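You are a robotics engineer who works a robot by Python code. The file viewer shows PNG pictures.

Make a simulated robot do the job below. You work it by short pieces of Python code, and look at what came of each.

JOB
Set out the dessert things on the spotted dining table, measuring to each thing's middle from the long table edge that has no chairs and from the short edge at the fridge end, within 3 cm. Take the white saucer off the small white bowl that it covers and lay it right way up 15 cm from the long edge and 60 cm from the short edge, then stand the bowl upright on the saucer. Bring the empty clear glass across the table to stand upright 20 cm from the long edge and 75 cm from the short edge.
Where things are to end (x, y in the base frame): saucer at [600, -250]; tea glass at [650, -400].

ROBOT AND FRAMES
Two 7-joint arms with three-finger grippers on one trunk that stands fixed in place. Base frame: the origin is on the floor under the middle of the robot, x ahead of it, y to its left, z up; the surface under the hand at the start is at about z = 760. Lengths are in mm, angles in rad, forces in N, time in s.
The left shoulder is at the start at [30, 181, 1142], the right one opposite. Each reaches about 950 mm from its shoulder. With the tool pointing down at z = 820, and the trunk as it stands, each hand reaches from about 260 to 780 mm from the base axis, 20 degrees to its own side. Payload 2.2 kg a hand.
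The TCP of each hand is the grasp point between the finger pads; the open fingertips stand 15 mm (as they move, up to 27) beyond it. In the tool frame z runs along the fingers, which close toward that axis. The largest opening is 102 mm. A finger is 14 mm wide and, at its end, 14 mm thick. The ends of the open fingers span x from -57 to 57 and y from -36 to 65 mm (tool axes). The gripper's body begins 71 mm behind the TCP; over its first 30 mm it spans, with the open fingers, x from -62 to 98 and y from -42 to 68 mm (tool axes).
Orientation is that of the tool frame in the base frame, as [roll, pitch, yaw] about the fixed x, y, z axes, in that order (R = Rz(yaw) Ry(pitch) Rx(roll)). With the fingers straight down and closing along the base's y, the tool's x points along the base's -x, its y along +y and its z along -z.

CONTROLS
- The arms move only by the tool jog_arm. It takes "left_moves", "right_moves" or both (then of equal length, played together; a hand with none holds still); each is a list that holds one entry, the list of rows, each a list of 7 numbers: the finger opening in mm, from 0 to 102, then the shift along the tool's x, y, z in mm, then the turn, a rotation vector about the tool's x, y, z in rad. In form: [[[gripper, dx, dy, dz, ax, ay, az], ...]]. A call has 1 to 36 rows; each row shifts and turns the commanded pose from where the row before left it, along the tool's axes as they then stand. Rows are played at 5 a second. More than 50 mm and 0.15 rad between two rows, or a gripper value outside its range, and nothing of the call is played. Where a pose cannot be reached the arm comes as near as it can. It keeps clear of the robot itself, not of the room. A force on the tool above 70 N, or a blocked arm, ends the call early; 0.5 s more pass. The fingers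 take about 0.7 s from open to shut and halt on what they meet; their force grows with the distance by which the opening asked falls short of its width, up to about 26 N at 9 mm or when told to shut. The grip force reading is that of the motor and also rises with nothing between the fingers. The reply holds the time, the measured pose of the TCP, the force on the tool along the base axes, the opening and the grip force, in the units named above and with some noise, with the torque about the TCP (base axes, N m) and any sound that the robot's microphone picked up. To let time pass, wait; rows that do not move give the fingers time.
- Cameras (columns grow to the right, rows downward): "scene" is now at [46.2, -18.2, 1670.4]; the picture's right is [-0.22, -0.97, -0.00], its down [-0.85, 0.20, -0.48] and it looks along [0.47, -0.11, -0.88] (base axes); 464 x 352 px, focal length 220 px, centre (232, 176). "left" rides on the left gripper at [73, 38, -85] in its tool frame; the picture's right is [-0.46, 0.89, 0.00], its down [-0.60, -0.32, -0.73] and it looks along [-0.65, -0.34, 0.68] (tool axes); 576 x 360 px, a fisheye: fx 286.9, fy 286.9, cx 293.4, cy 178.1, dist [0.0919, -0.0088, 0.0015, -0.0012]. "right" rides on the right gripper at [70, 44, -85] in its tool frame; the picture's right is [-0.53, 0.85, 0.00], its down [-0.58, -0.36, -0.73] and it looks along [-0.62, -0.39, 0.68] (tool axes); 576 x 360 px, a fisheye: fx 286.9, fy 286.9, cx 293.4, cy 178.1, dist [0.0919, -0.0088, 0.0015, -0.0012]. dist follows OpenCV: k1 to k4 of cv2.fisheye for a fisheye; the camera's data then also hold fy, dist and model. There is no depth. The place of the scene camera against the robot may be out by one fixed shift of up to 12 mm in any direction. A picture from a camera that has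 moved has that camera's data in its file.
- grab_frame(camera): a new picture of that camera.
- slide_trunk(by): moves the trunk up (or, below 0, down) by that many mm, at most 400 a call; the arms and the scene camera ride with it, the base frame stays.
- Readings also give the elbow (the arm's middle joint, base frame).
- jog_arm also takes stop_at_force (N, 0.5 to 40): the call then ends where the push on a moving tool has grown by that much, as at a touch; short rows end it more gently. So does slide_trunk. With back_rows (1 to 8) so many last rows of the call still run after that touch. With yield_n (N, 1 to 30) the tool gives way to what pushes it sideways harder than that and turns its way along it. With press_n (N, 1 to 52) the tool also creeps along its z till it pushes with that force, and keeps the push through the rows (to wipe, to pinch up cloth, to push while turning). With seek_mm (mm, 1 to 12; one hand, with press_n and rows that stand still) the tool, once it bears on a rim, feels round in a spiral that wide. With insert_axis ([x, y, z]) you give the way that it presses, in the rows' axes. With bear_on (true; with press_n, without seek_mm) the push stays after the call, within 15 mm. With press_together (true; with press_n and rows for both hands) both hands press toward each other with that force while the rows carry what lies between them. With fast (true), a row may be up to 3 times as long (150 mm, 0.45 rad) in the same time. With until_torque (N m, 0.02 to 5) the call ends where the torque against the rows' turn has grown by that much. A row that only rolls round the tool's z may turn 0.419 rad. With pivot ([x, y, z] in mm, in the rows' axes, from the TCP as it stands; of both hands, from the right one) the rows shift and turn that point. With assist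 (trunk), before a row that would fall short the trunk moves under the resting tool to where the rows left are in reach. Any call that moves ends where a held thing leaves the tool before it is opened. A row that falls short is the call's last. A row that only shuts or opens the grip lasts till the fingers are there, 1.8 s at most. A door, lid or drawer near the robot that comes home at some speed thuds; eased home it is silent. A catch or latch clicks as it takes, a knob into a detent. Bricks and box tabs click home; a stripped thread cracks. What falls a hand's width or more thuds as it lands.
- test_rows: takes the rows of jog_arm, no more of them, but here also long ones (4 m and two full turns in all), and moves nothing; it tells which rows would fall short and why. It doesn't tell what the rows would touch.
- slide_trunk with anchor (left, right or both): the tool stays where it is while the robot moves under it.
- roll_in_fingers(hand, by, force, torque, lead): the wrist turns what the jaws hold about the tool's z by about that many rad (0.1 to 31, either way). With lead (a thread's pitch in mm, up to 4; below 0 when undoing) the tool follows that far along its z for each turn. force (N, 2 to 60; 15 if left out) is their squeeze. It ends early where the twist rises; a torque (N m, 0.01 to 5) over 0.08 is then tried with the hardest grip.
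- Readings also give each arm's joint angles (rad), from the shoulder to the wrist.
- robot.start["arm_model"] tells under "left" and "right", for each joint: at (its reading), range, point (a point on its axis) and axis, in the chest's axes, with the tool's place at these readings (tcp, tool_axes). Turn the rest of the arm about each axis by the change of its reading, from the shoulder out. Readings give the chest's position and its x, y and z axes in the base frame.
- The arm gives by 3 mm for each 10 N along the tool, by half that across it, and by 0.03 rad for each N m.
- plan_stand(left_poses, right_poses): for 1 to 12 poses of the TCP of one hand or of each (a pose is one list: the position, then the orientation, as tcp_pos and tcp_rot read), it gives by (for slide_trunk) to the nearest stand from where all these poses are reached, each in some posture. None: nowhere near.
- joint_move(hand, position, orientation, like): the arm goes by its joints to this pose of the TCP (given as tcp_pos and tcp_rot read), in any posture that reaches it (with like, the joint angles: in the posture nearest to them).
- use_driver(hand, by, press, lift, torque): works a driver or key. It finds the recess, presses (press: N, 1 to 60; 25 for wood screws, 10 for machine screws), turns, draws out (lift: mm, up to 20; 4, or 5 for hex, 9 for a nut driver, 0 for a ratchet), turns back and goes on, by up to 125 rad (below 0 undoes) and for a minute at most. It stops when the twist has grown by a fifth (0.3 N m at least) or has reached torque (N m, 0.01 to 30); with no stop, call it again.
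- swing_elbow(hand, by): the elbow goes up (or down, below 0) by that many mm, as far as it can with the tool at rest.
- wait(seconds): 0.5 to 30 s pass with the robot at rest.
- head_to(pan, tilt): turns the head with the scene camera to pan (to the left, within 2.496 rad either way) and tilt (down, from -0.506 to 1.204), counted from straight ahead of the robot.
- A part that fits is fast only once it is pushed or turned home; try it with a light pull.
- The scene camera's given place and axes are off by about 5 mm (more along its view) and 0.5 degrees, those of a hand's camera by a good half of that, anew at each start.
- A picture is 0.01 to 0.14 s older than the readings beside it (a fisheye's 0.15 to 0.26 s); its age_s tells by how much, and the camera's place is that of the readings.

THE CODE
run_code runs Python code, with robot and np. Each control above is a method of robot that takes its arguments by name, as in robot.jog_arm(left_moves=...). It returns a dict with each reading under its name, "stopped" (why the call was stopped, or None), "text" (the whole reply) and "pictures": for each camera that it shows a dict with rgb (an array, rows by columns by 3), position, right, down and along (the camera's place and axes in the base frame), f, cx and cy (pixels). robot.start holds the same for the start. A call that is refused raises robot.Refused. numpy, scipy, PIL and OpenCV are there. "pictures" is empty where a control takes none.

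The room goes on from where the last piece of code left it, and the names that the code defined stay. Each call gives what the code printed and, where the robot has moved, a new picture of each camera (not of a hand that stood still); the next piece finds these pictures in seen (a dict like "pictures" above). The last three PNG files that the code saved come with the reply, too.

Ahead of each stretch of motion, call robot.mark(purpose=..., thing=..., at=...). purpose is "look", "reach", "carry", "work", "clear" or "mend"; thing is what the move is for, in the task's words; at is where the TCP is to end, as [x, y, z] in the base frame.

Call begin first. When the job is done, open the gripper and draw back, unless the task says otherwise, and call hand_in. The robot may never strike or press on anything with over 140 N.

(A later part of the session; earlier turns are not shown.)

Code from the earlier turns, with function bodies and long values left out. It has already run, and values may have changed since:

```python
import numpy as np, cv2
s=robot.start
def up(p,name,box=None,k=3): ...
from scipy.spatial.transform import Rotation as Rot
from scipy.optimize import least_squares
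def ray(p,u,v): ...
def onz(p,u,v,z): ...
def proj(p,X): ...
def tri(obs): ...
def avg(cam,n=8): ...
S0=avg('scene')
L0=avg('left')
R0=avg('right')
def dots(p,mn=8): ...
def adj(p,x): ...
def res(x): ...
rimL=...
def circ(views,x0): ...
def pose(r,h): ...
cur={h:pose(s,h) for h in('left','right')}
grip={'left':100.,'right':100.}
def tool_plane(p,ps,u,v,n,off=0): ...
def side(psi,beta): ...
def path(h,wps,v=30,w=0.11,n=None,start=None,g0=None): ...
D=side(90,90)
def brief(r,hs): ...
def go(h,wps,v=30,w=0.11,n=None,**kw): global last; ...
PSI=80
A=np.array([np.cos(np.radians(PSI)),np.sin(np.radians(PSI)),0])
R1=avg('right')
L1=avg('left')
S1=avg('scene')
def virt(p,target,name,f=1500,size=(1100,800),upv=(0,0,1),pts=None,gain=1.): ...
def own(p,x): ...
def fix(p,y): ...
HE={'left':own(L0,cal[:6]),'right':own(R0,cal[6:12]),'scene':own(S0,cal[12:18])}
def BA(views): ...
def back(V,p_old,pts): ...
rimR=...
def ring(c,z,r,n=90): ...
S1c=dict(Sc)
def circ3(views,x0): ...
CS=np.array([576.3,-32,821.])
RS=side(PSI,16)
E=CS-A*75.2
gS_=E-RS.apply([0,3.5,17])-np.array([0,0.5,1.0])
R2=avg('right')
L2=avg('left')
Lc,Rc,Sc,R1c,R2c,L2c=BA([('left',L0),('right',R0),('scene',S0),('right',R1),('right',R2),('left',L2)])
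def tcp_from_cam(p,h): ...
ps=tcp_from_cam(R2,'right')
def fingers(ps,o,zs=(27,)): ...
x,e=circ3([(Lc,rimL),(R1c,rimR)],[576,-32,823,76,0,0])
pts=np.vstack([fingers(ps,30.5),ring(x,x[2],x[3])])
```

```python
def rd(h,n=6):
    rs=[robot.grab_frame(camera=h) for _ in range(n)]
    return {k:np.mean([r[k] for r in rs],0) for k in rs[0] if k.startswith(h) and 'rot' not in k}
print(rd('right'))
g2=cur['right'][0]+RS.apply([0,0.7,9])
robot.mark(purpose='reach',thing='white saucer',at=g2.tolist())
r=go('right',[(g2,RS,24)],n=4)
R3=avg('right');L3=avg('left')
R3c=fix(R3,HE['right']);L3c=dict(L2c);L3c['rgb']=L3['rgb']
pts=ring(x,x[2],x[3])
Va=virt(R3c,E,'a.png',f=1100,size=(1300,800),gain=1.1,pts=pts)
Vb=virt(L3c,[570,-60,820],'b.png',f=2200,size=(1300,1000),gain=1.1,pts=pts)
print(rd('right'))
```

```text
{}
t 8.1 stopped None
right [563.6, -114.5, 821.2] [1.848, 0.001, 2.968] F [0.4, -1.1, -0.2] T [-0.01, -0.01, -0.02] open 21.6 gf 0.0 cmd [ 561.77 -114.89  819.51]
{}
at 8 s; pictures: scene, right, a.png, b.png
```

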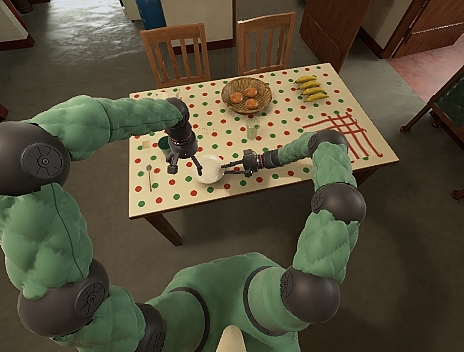

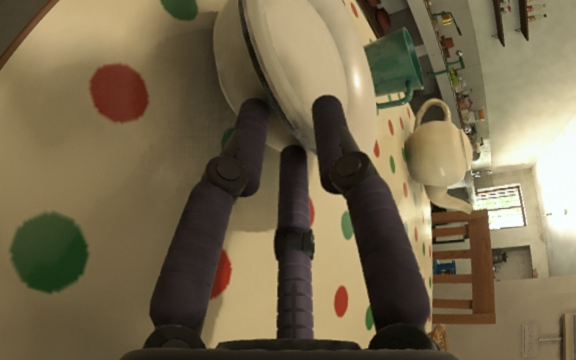

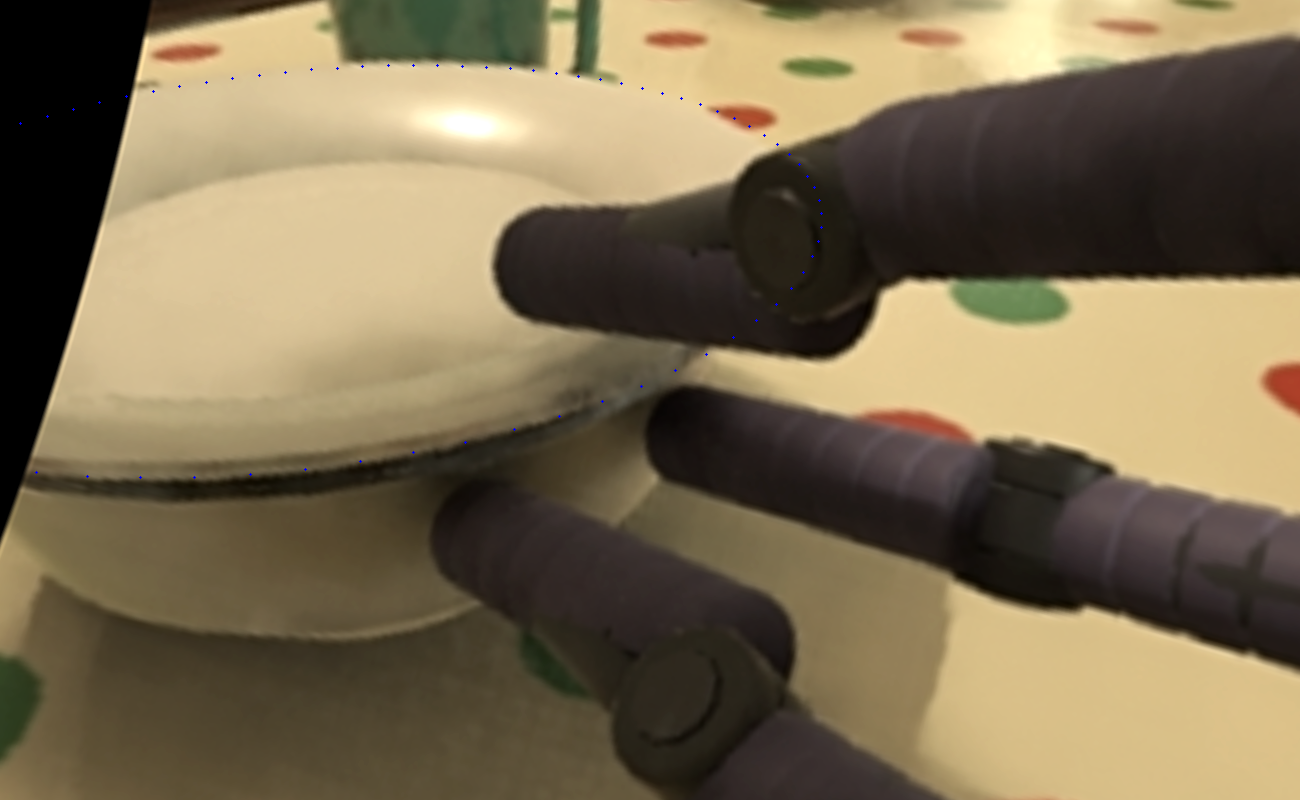

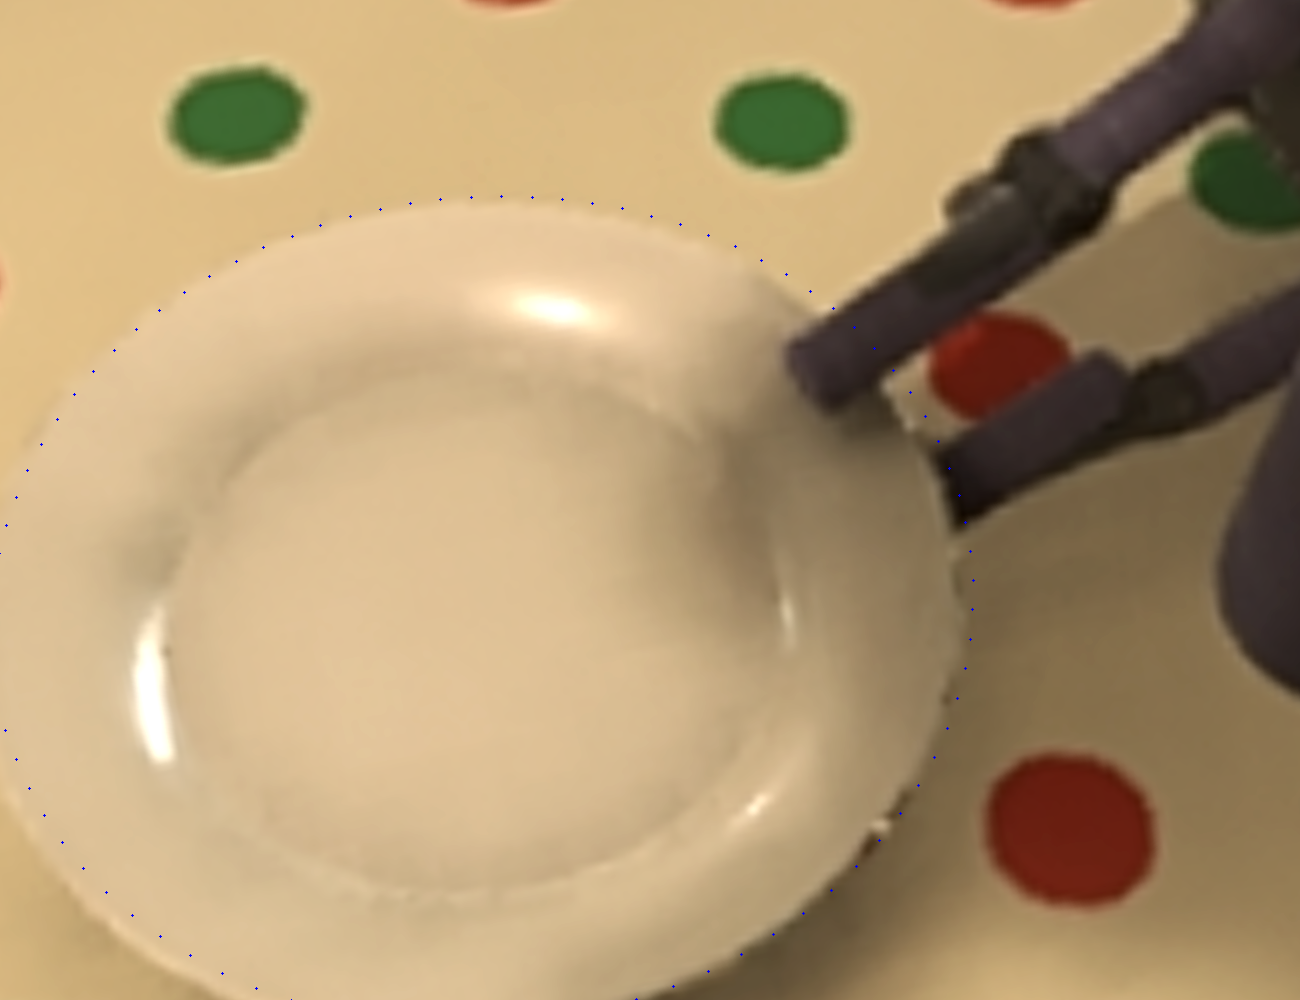

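```python
def hold(h,g,n=1):
    global last
    r=robot.jog_arm(**{h+'_moves':[[[g,0,0,0,0,0,0]]*n]}); grip[h]=g; last=r; brief(r,[h]); return r
r=hold('right',0,2)
print(r['text'])
R4=avg('right',4);L4=avg('left',4)
g3=cur['right'][0]+[0,0,14]
robot.mark(purpose='carry',thing='white saucer',at=(np.array([600,-250,785])-A*90).tolist())
r=go('right',[(g3,RS,0)],n=5)
R5=avg('right');L5=avg('left')
Va=virt(fix(R4,HE['right']),E,'a.png',f=900,size=(1100,700),gain=1.1,pts=pts)
Vb=virt(fix(R5,HE['right']),E+[0,0,14],'b.png',f=900,size=(1100,700),gain=1.1,pts=pts+[0,0,14])
Vc=virt(fix(L5,HE['left']),[570,-50,820],'c.png',f=1800,size=(1300,1000),gain=1.1,pts=pts+[0,0,14])
```

```text
t 9.3 stopped None
right [562.5, -113.2, 821.1] [1.85, -0.001, 2.967] F [-0.5, 0.2, 0.3] T [-0.08, 0.08, 0.05] open 5.5 gf 26.1 cmd [ 561.77 -114.89  819.51]
t: 9.3
left_tcp_pos: [494.9, 33.0, 1025.7]
left_tcp_rot: [3.139, 0.0, -3.14]
left_wrist_force: [-0.7, -0.2, -0.2]
left_mean force: [-0.07, 0.12, 0.1]
left_wrist_torque: [0.01, -0.02, 0.02]
left_opening: 100.0
left_grasp_force: 0.1
left_joint angles: [-0.368, 0.476, 0.206, 1.724, -0.421, 0.908, 0.658]
left_elbow: [248.4, 202.6, 1441.9]
right_tcp_pos: [562.5, -113.2, 821.1]
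right_tcp_rot: [1.85, -0.001, 2.967]
right_wrist_force: [-0.5, 0.2, 0.3]
right_mean force: [0.03, -0.28, 0.12]
right_wrist_torque: [-0.08, 0.08, 0.05]
right_opening: 5.5
right_grasp_force: 26.1
right_joint angles: [0.431, 0.955, 0.473, 1.218, 1.068, 1.129, -1.107]
right_elbow: [342.3, -352.3, 1184.3]
right joints allow a turn about the tool's z of: [4.014, -1.92]
trunk travel left (down, up): [-226.0, 314.0]
chest position: [4.4, -1.0, 1141.2]
chest axes: [[1.0, 0.0, -0.0035], [0.0, 1.0, 0.0009], [0.0035, -0.0009, 1.0]]
head pan, tilt: [-0.225, 1.065]
t 10.7 stopped None
right [563.6, -113.0, 834.6] [1.851, -0.001, 2.966] F [0.3, 1.2, -1.0] T [-0.09, 0.03, 0.01] open 5.5 gf 25.8 cmd [ 561.77 -114.89  833.51]
at 11 s; pictures: scene, right, a.png, b.png, c.png
```

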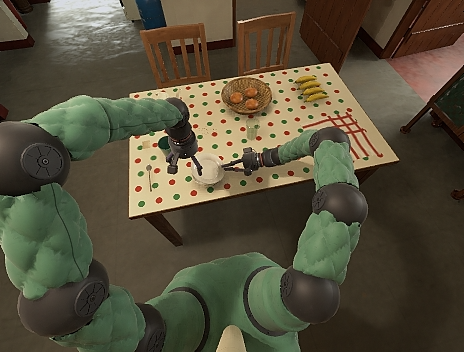

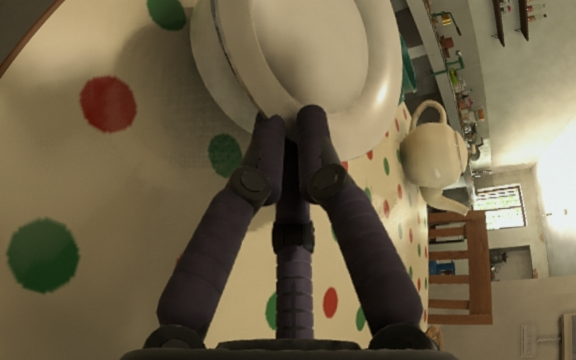

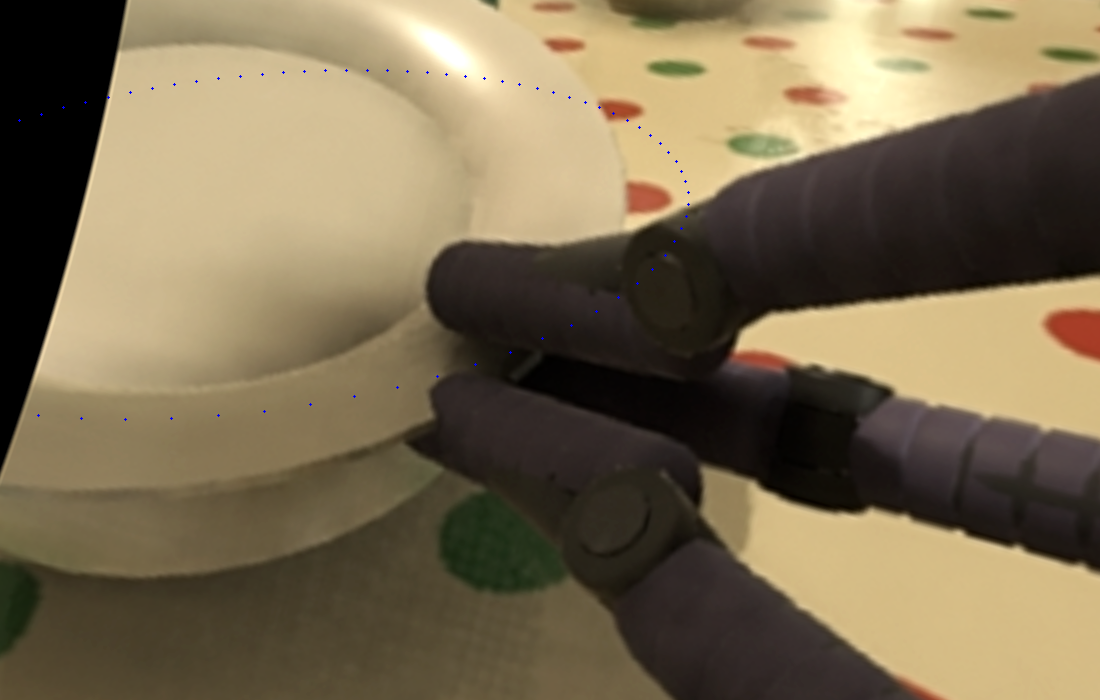

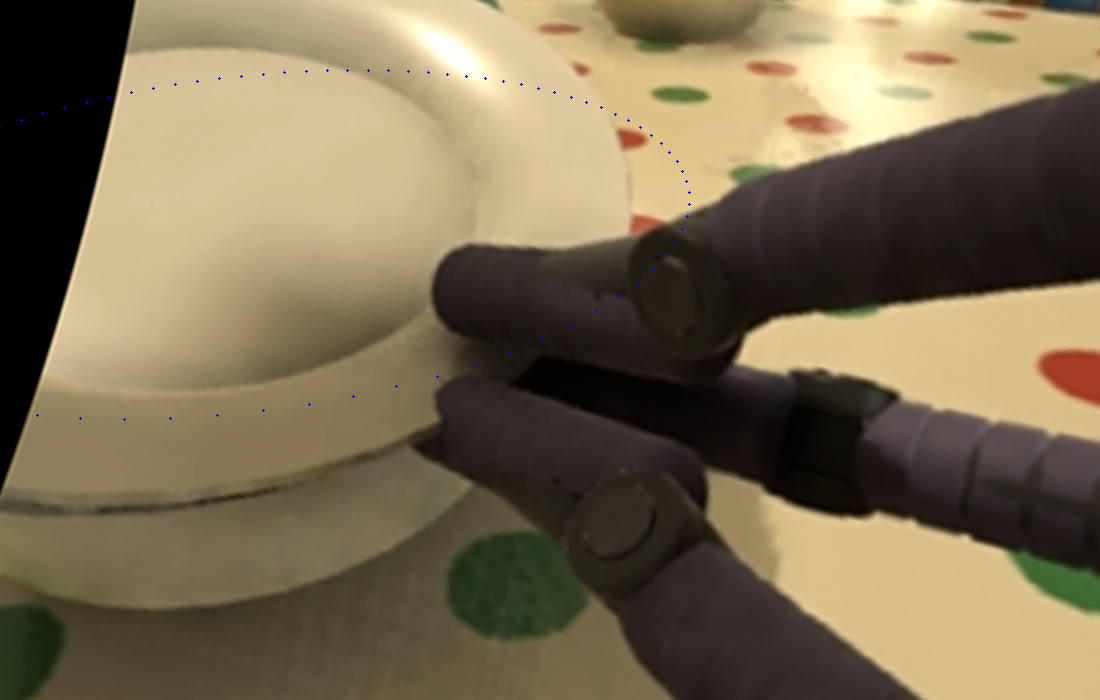

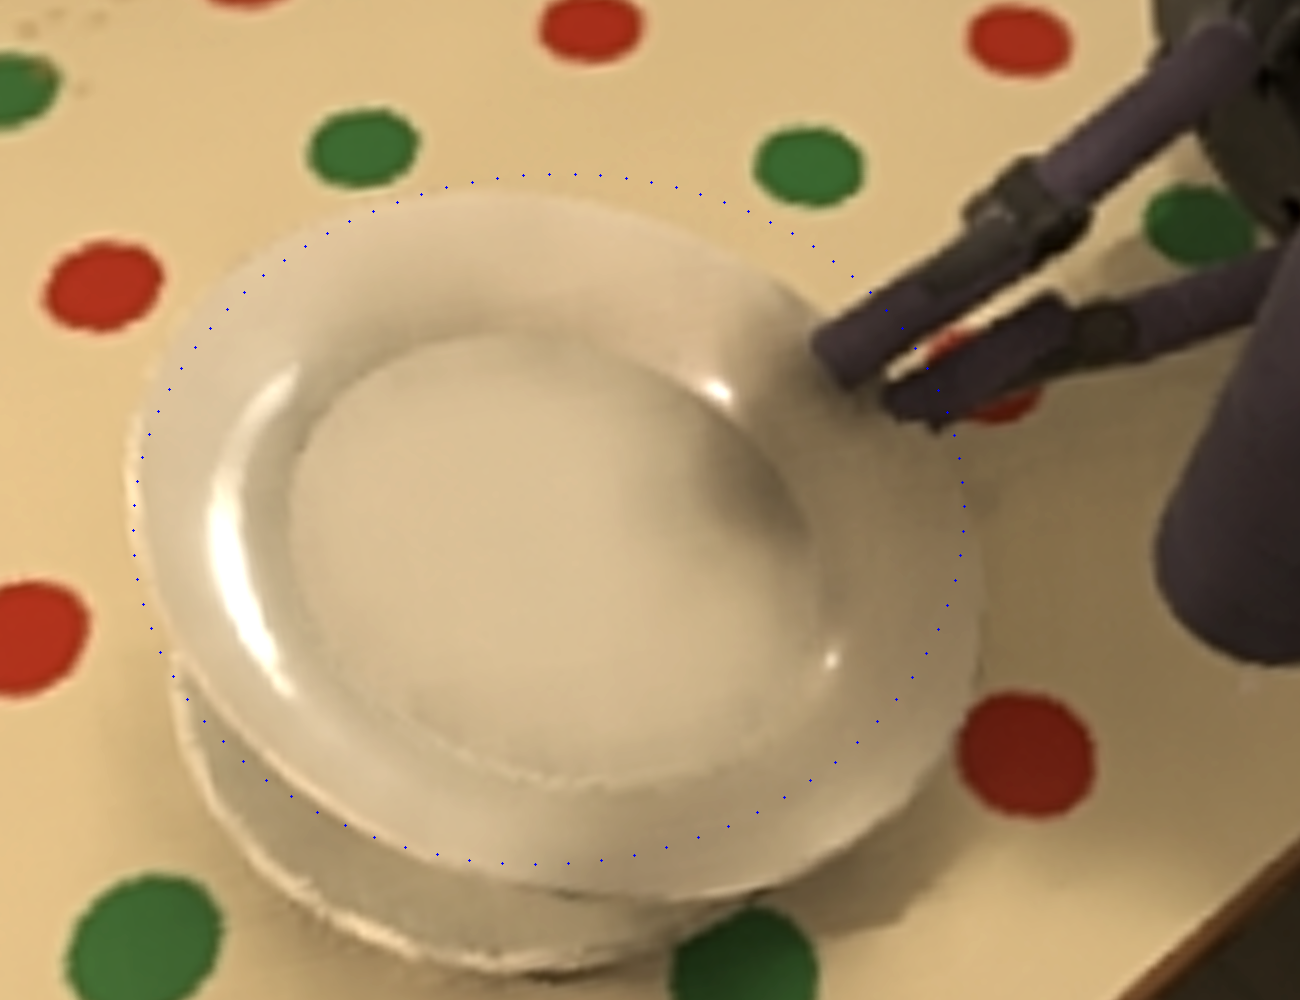

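```python
R5c=fix(R5,HE['right']);L5c=fix(L5,HE['left'])
Va=virt(R5c,[570,-50,850],'a.png',f=1100,size=(1200,900),gain=1.15)
up(R5,'b.png',(160,0,440,220),4.5)
```

```text
at 11 s; pictures: a.png, b.png
```

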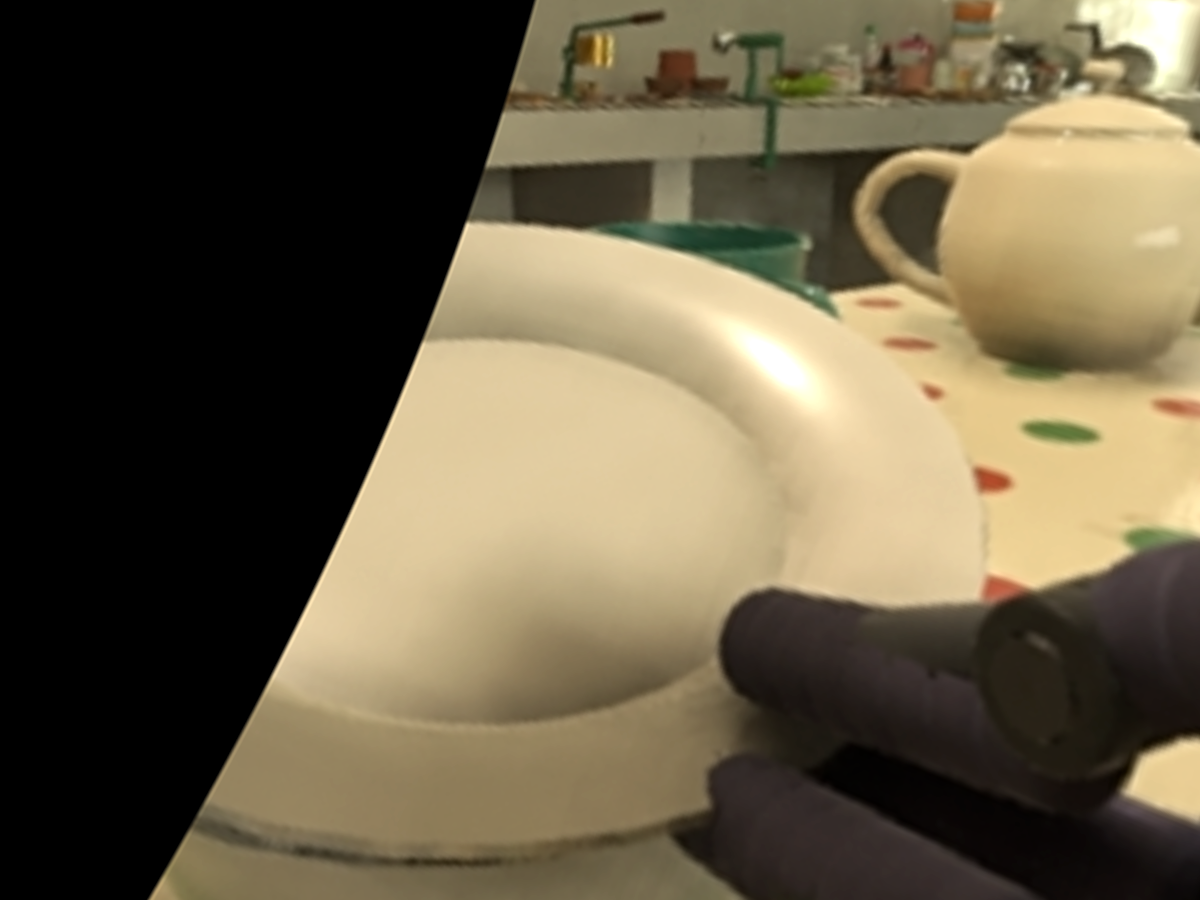

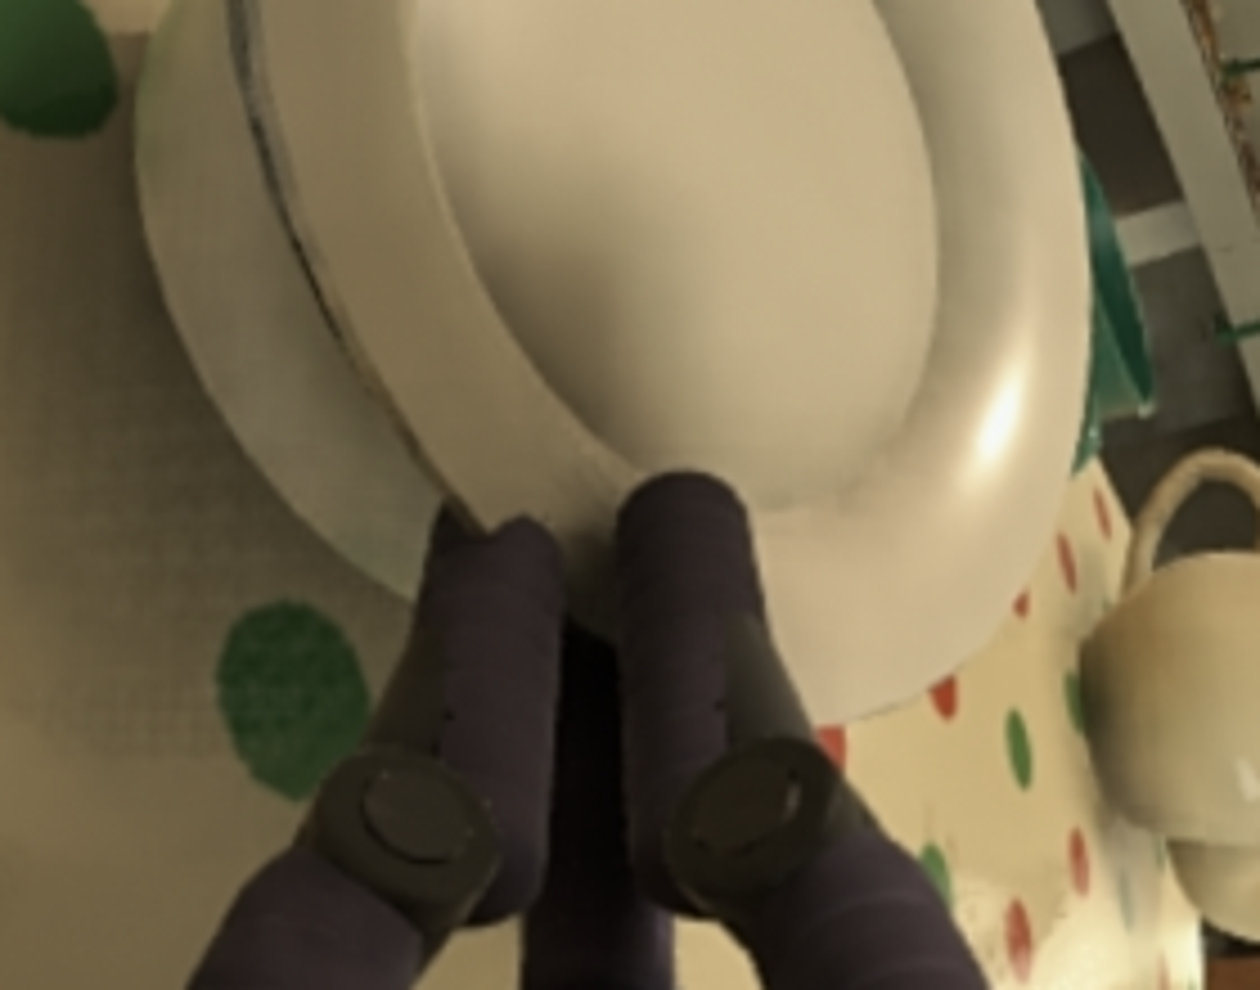

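```python
rR=[(470,223),(560,227),(660,246),(760,280),(850,326),(925,395),(970,470),(985,550),(835,752),(660,825),(560,848),(440,856),(320,846),(205,815)]
rL=[(127,470),(150,370),(220,280),(320,218),(420,192),(520,188),(620,208),(720,250),(800,305),(965,500),(982,600),(975,690),(910,795),(830,857),(740,890),(650,898),(540,886),(420,848),(310,790),(220,715),(160,610)]
x5,e=circ3([(Va,rR),(Vc,rL)],[570,-35,855,75,0,-.2]);print(x5,np.degrees(np.arctan(x5[4:])),e)
wR=[(425,342),(500,339),(600,353),(680,385),(745,440),(783,510),(670,685),(580,715),(480,726),(380,718),(290,695)]
wL=[(290,510),(305,440),(360,375),(440,340),(520,332),(640,358),(730,412),(800,510),(825,620),(780,720),(690,770),(590,780),(490,760),(400,712)]
xw,e=circ3([(Va,wR[:6]),(Vc,wL)],[570,-35,845,49,0,-.2]);print(xw,np.degrees(np.arctan(xw[4:])),e)
ps=pose(last,'right');n5=np.array([x5[4],x5[5],1]);n5/=np.linalg.norm(n5)
cT=ps[1].inv().apply(x5[:3]-ps[0]);nT=ps[1].inv().apply(n5);print(cT,nT)
bl=[(173,680),(180,750),(215,830),(280,895),(360,940),(450,968),(550,975),(640,958)]
for z in (810,813,816,819):
    P=np.array([onz(Vc,u,v,z)[:2] for u,v in bl]); o=least_squares(lambda x:np.linalg.norm(P-x[:2],axis=1)-x[2],[560,0,70]); print(z,o.x,np.std(o.fun))
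# rim points near the fingers, tool frame
e1=np.cross([0,0,1],nT);e1/=np.linalg.norm(e1);e2=np.cross(nT,e1)
t=np.radians(np.arange(0,360,4));Q=cT+75.5*(np.outer(np.cos(t),e1)+np.outer(np.sin(t),e2));print(Q[Q[:,2]<25])
lev=Rot.align_vectors([[0,0,1]],[n5])[0]*ps[1];print(lev.as_matrix())
```

```text
[562.6  -28.89 849.93  75.22  -0.11  -0.29] [ -6.44 -16.19] 0.44735312695716806
[563.75 -26.34 837.32  49.06  -0.12  -0.3 ] [ -7.02 -16.6 ] 0.31379446410907846
[15.69 37.58 75.19] [ 0.06  0.84 -0.54]
810 [566.72 -18.7   68.04] 0.3944105759329749
813 [565.24 -17.82  67.36] 0.3904448817557547
816 [563.76 -16.94  66.67] 0.38647918757851113
819 [562.28 -16.05  65.99] 0.3825134934012736
[[ 55.42   0.63  22.68]
 [ 50.86  -0.57  20.34]
 [ 46.12  -1.59  18.26]
 [ 41.24  -2.41  16.46]
 [ 36.23  -3.05  14.95]
 [ 31.12  -3.48  13.73]
 [ 25.94  -3.71  12.81]
 [ 20.71  -3.75  12.2 ]
 [ 15.45  -3.58  11.89]
 [ 10.19  -3.21  11.89]
 [  4.96  -2.64  12.2 ]
 [ -0.22  -1.88  12.81]
 [ -5.32  -0.92  13.73]
 [-10.32   0.22  14.95]
 [-15.19   1.54  16.46]
 [-19.91   3.05  18.26]
 [-24.45   4.71  20.34]
 [-28.81   6.54  22.68]]
[[-0.98  0.15  0.12]
 [ 0.18  0.53  0.83]
 [ 0.06  0.84 -0.54]]
at 11 s; pictures: none, as the robot has not moved
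```

```python
from scipy.spatial.transform import Slerp
dR=Rot.align_vectors([[0,0,1]],[n5])[0]; RL=dR*RS
off=np.array([1.3,1.2,1.3])
def tcp_for(c,R): return np.array(c,float)-R.apply(cT)-off
half=Slerp([0,1],Rot.concatenate([RS,RL]))
w1=(cur['right'][0]+[3,-25,22],half(0.3),0)
w2=(tcp_for([590,-175,848],half(0.9)),half(0.9),0)
w3=(tcp_for([600,-247,805],RL),RL,0)
w4=(tcp_for([600,-249,788],RL),RL,0)
print([w[0] for w in(w1,w2,w3,w4)])
robot.mark(purpose='carry',thing='white saucer',at=(w4[0]-[0,0,11]).tolist())
r=go('right',[w1,w2,w3,w4],v=22,w=0.05)
R6=avg('right');L6=avg('left');S6=avg('scene')
ps=pose(last,'right');c6=ps[0]+ps[1].apply(cT);print(c6,ps[1].apply(nT))
Va=virt(fix(R6,HE['right']),c6+[0,-30,0],'a.png',f=1100,size=(1300,800),gain=1.15,pts=ring(c6,c6[2],75.2))
Vb=virt(fix(L6,HE['left']),[575,-30,800],'b.png',f=2000,size=(1200,900),gain=1.1)
Vc=virt(fix(S6,HE['scene']),[600,-150,800],'c.png',f=2800,size=(1300,900),gain=1.1)
```

```text
[array([ 564.77, -139.89,  855.51]), array([ 589.35, -261.49,  852.8 ]), array([ 599.42, -333.28,  812.19]), array([ 599.42, -335.28,  795.19])]
t 14.6 stopped None
right [601.4, -333.7, 795.3] [2.147, -0.059, 2.954] F [0.6, 0.1, -0.6] T [-0.11, 0.0, 0.0] open 5.5 gf 25.8 cmd [ 599.42 -335.28  795.19]
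[ 601.04 -248.62  786.79] [ 0. -0.  1.]
at 15 s; pictures: scene, right, a.png, b.png, c.png
```

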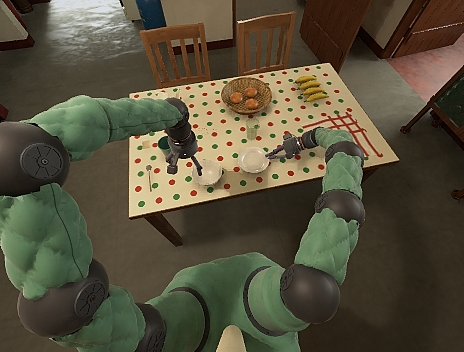

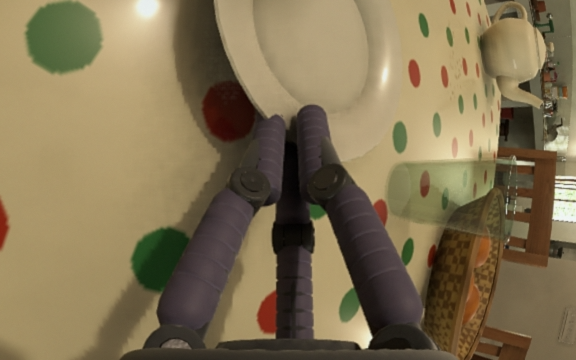

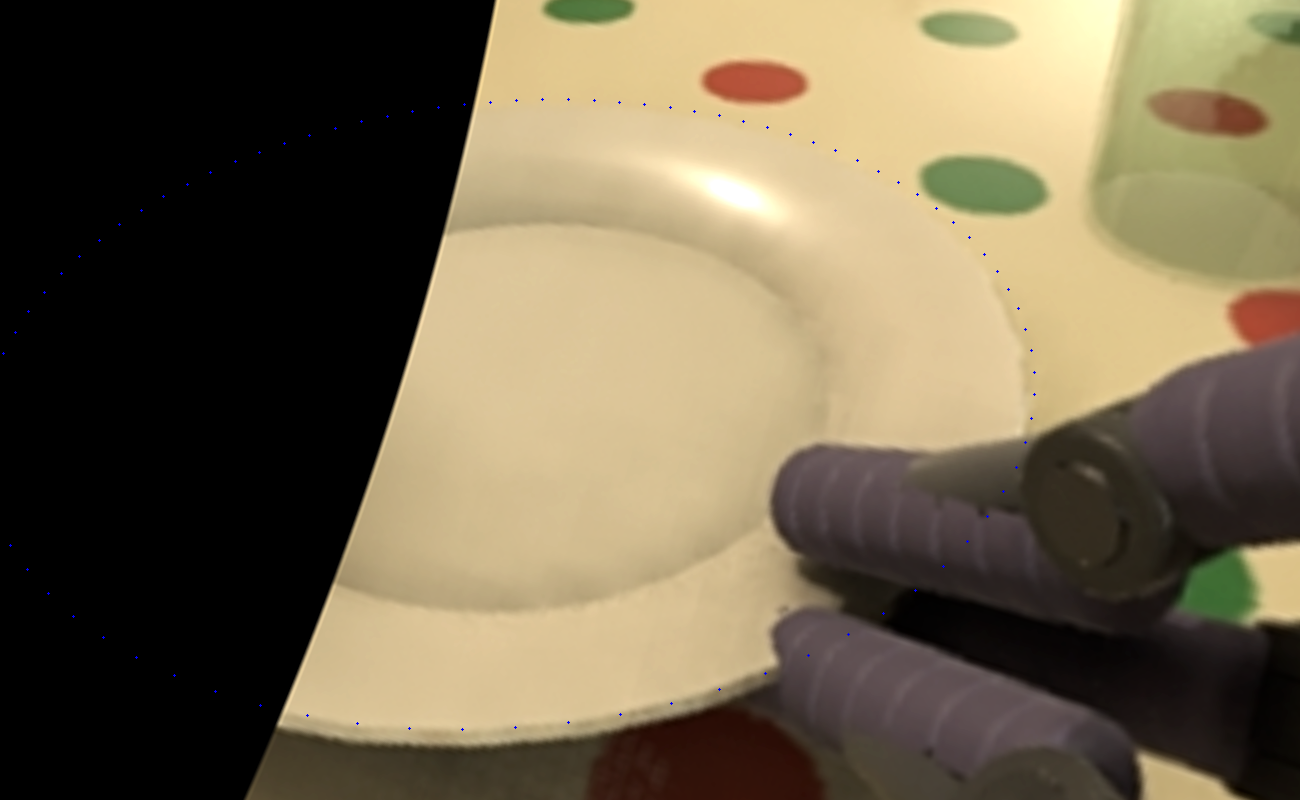

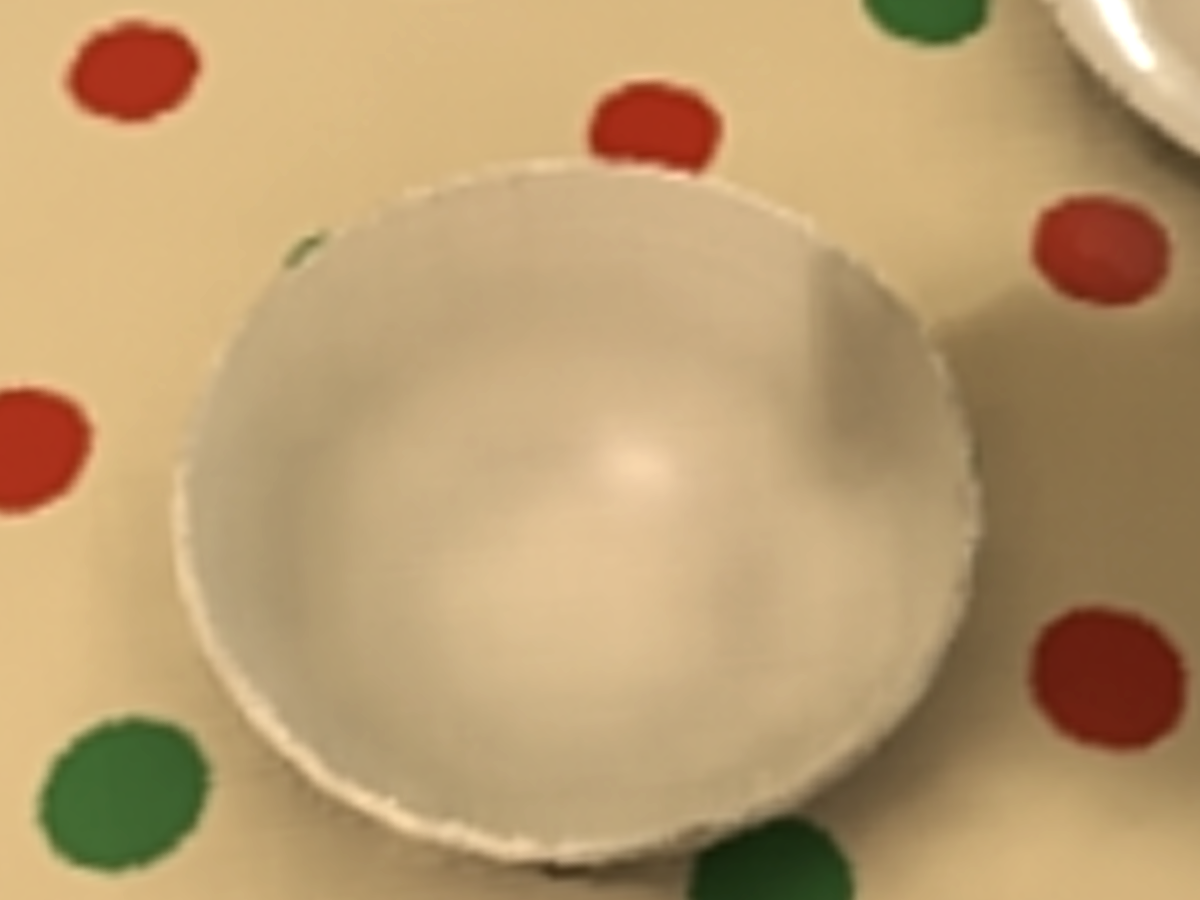

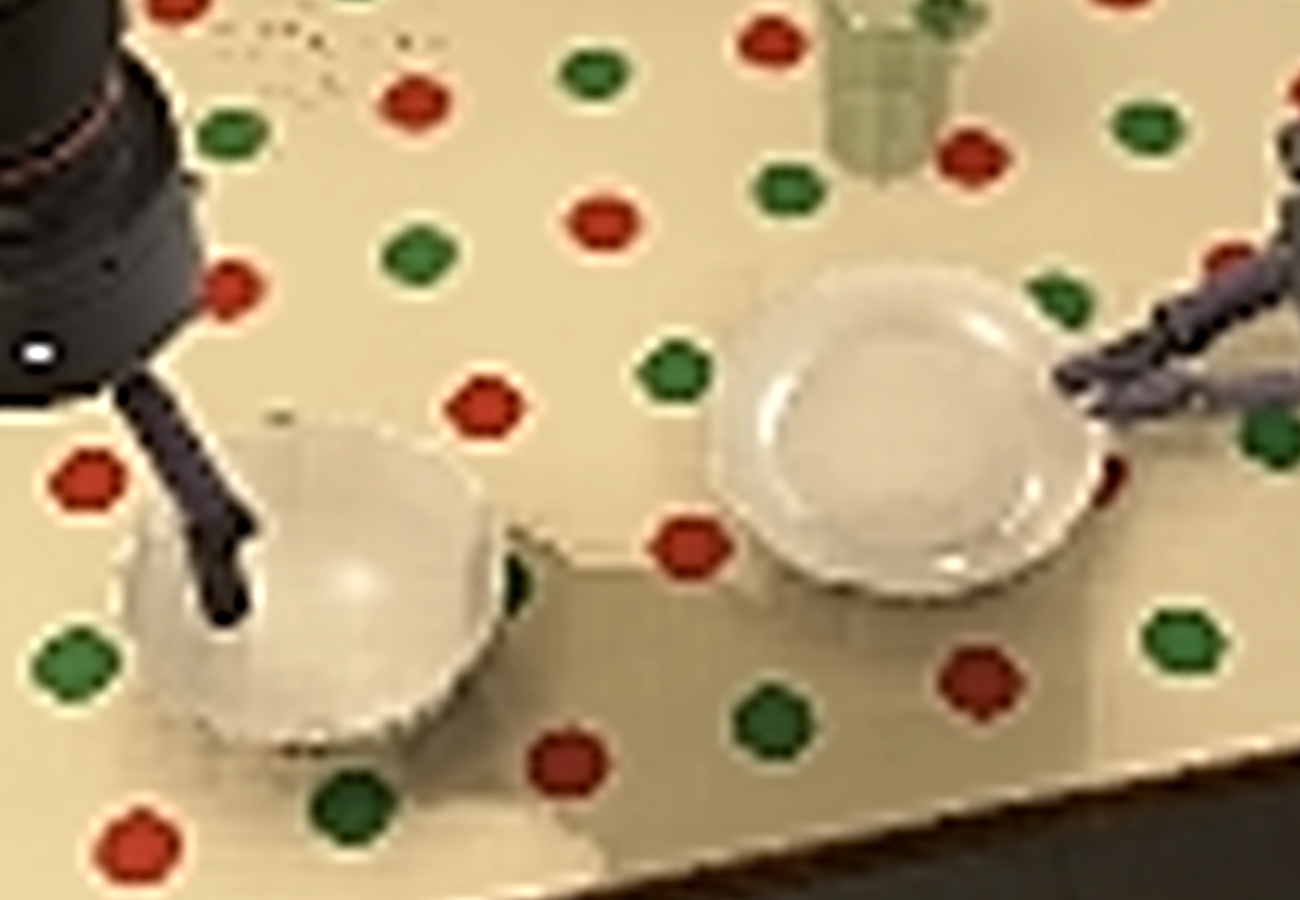

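```python
r=go('right',[(cur['right'][0]+[0,0,-13],RL,0)],n=9,stop_at_force=3)
ps=pose(last,'right');c6=ps[0]+ps[1].apply(cT);print(c6,ps[1].apply(nT))
R7=avg('right')
Va=virt(fix(R7,HE['right']),c6+[0,-40,0],'a.png',f=1100,size=(1300,800),gain=1.15,pts=ring(c6,c6[2],75.2))
```

```text
t 16.9 stopped stopped in row 9 (right hand): the force on the tool changed by as much as was asked; the commanded pose now lies on the row's line, as far along as the tool got
right [599.9, -333.8, 784.1] [2.142, -0.058, 2.955] F [0.0, 0.0, 1.6] T [-0.03, -0.06, 0.04] open 5.5 gf 26.1 cmd [ 599.9 -333.8  784.1]
[ 599.49 -248.68  775.99] [-0.   -0.01  1.  ]
at 17 s; pictures: scene, right, a.png
```

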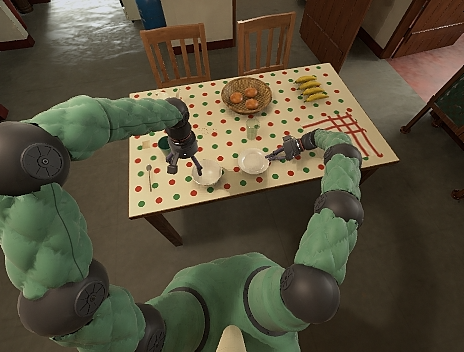

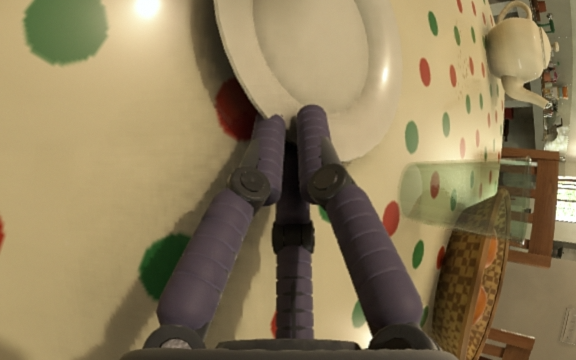

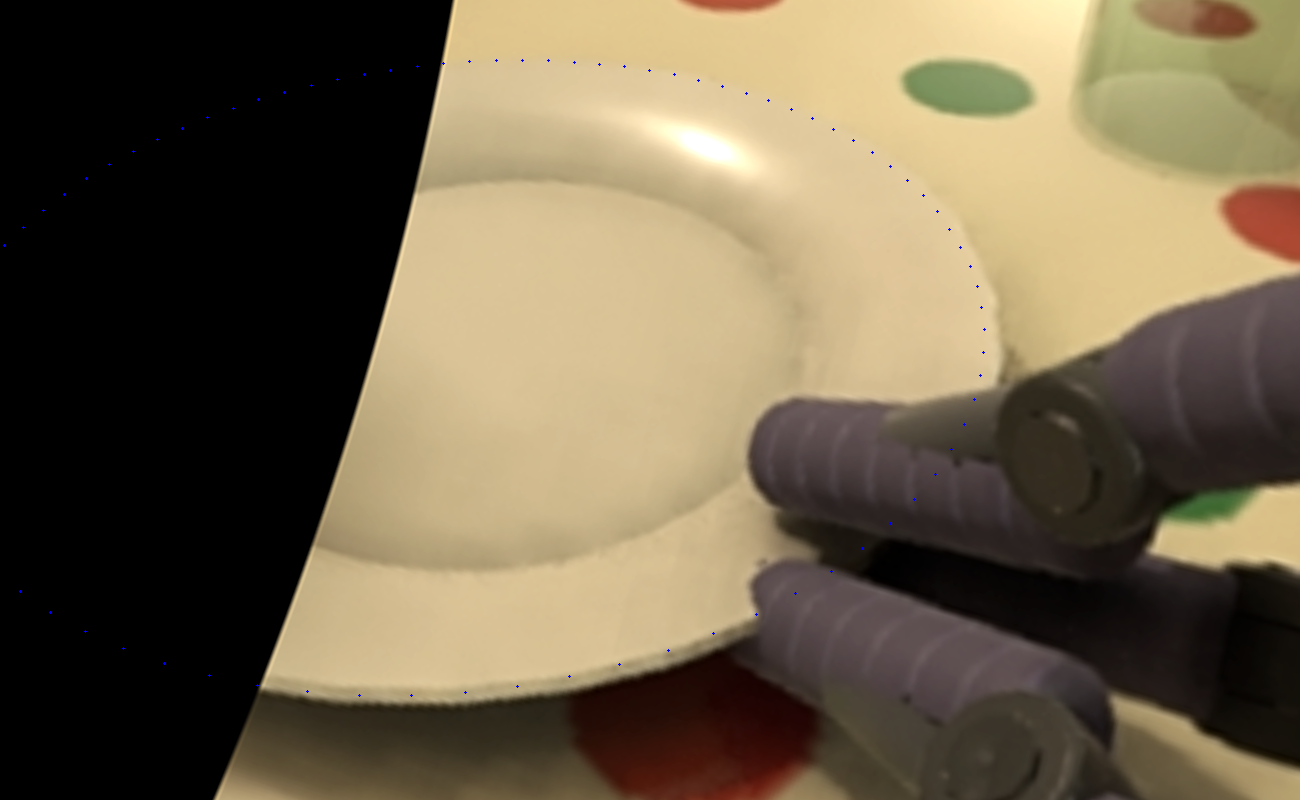

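```python
def steps(h,lst,**kw):
    global last
    p,R=cur[h];rows=[[float(g)]+R.inv().apply(d).tolist()+[0,0,0] for g,d in lst]
    r=robot.jog_arm(**{h+'_moves':[rows]},**kw)
    cur[h]=pose(r,h) if r['stopped'] else (p+np.sum([d for g,d in lst],0),R); grip[h]=lst[-1][0]; last=r; brief(r,[h]); return r
cur['right']=(np.array([599.4,-335.3,783.5]),RL)
robot.mark(purpose='clear',thing='white saucer',at=[596,-365,792])
r=steps('right',[(14,[0,0,1]),(20,[0,0,1.2]),(24,[0,-1,1.3]),(24,[0,-4,0.7]),(24,[-0.5,-6,0]),(24,[-1,-8,1]),(24,[-1,-7,2]),(24,[-.5,-4,1.5])])
R8=avg('right');L8=avg('left')
Va=virt(fix(R8,HE['right']),c6+[0,-30,0],'a.png',f=1200,size=(1300,800),gain=1.1,pts=ring(c6,c6[2],75.2))
Vg=virt(fix(R8,HE['right']),[759,-282,810],'b.png',f=1600,size=(900,900),gain=1.1,pts=np.vstack([ring([759,-282],859,33.4,30),ring([759,-282],760,23.6,30)]))
```

```text
t 19.5 stopped None
right [596.4, -364.1, 794.3] [2.144, -0.059, 2.954] F [-0.3, 0.0, 0.6] T [0.01, 0.0, -0.01] open 22.5 gf 0.1 cmd [ 596.4 -365.3  792.2]
at 19 s; pictures: scene, right, a.png, b.png
```

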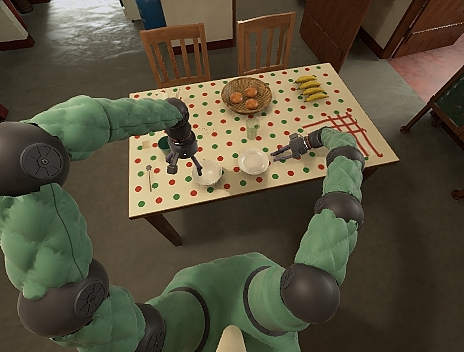

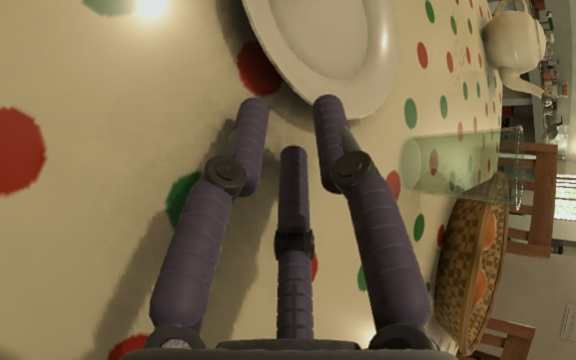

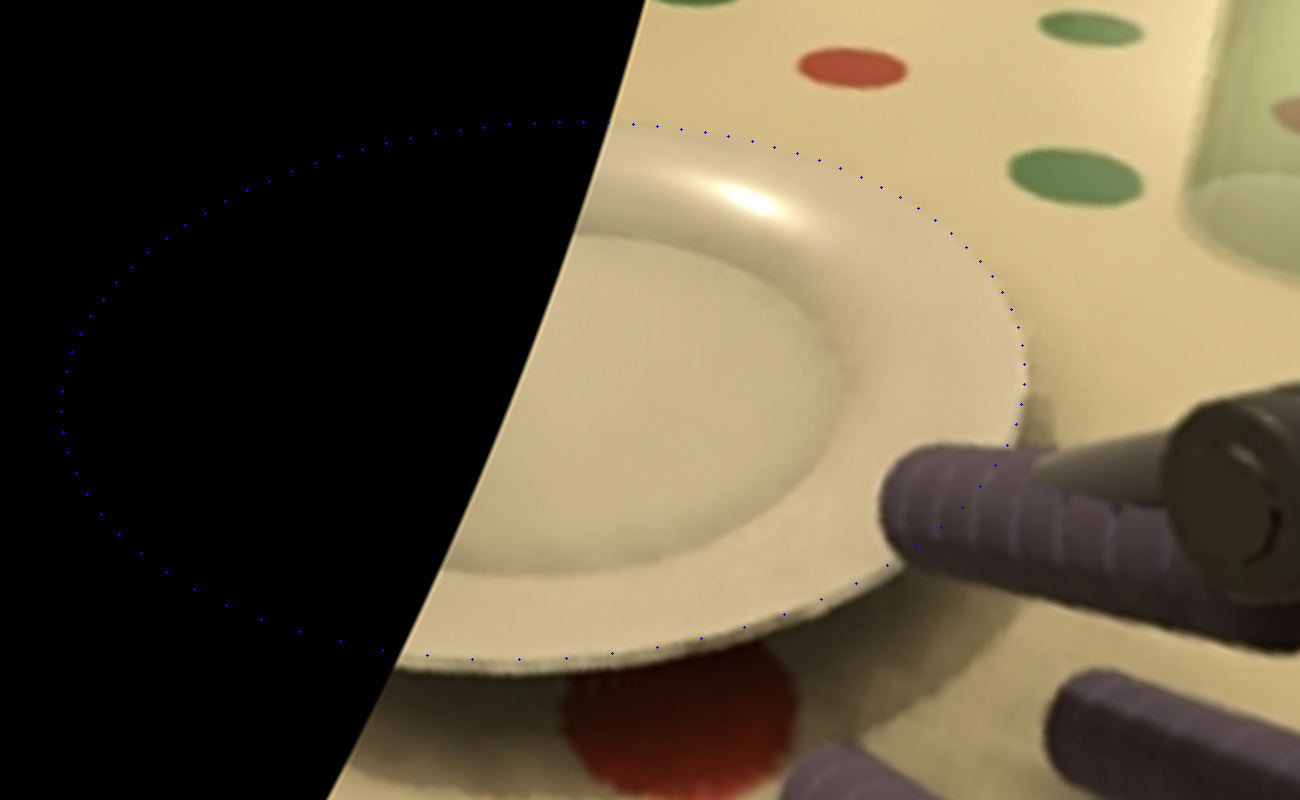

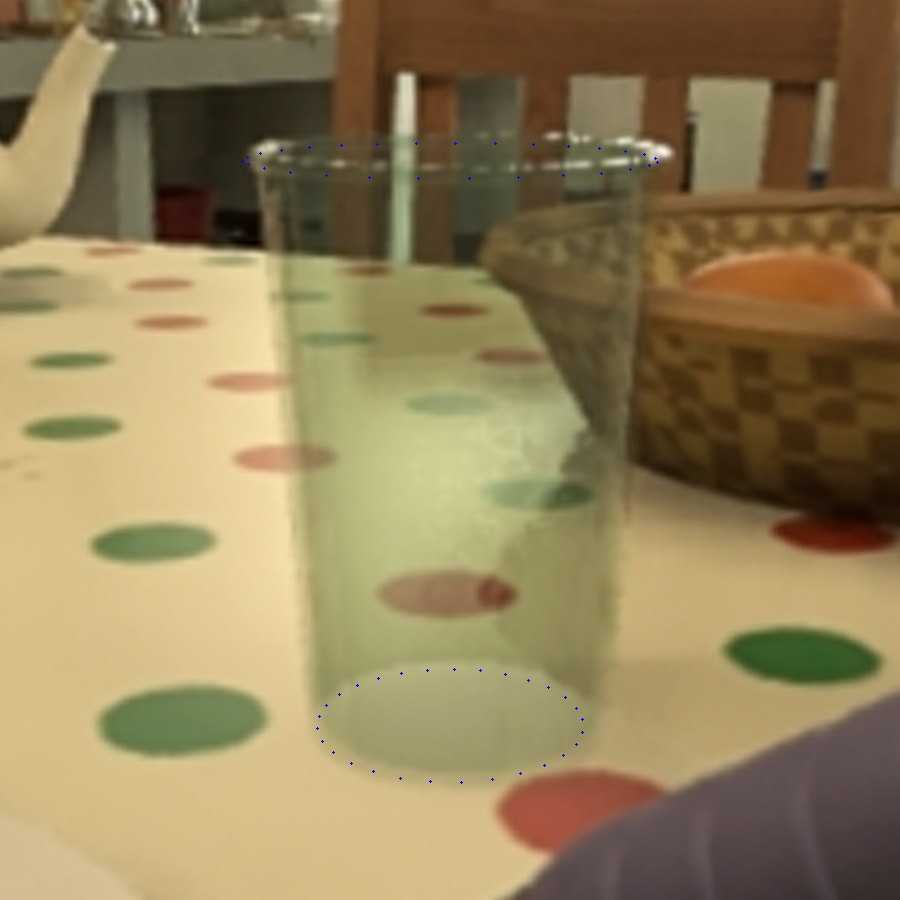

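```python
bL=[(170,510),(185,430),(225,345),(320,240),(420,188),(550,157),(690,170),(800,213),(925,325),(975,450),(981,540),(950,640),(880,740),(790,815),(680,845),(560,864),(410,832),(300,775),(215,670),(180,580)]
bS=[(120,590),(140,510),(280,422),(390,425),(470,470),(508,560),(490,640),(420,710),(300,748),(210,730),(145,675)]
xb,e=circ([(Vb,bL),(Vc,bS)],[575,-27,816,66]);print(xb,e)
for z in (810,813,816,819):
    P=np.array([onz(Vb,u,v,z)[:2] for u,v in bL]); o=least_squares(lambda x:np.linalg.norm(P-x[:2],axis=1)-x[2],[560,0,70]); print(z,o.x,np.std(o.fun))
gR=[(252,153),(670,153),(350,166),(460,170),(570,166),(460,133)]
print(tri([(Vg,461,152),(Lc,170+355/9,185+598/9),(Sc,180+801/11,105+197/11)]),onz(Vg,456,722,760))
def lean(az,th,roll=0):
    az,th=np.radians([az,th]); ax=np.array([np.sin(az),-np.cos(az),0])
    return Rot.from_rotvec(ax*th)*Rot.from_euler('z',roll,degrees=True)*D
for th in (0,5,10,15,20):
  for roll in (0,):
    R=lean(-8,th,roll);g=np.array([760,-283,848]);
    rows,_,_=path('right',[([680,-340,900],R,100),(g-R.apply([0,0,55]),R,100),(g,R,100),(g+[-10,-10,25],R,100),([650,-400,848],R,100)],n=36)
    print(th,roll,R.apply([0,0,1]),robot.test_rows(right_moves=[rows])['text'])
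```

```text
[566.64 -20.38 812.78  68.66] 0.7352446179394897
810 [567.99 -20.97  69.54] 0.44800763381413544
813 [566.5  -20.07  68.84] 0.4435030281336921
816 [565.01 -19.17  68.14] 0.43899842245324316
819 [563.52 -18.26  67.44] 0.4344938167727945
(array([ 758.56, -283.91,  859.32]), [0.8092187994215017, 1.2087004291572978, 0.4456967687986748]) [ 759.02 -283.18  760.  ]
0 0 [ 0.  0. -1.] right hand would fall short: row 21, 23 (row 21: the arm is stretched; short by 11.0 mm and 0.0 rad; another posture of the arm reaches the last pose; with assist the robot looks for a place from which the rows are in reach)
5 0 [ 0.09 -0.01 -1.  ] every row is in reach
10 0 [ 0.17 -0.02 -0.98] every row is in reach
15 0 [ 0.26 -0.04 -0.97] every row is in reach
20 0 [ 0.34 -0.05 -0.94] every row is in reach
at 19 s; pictures: scene
```

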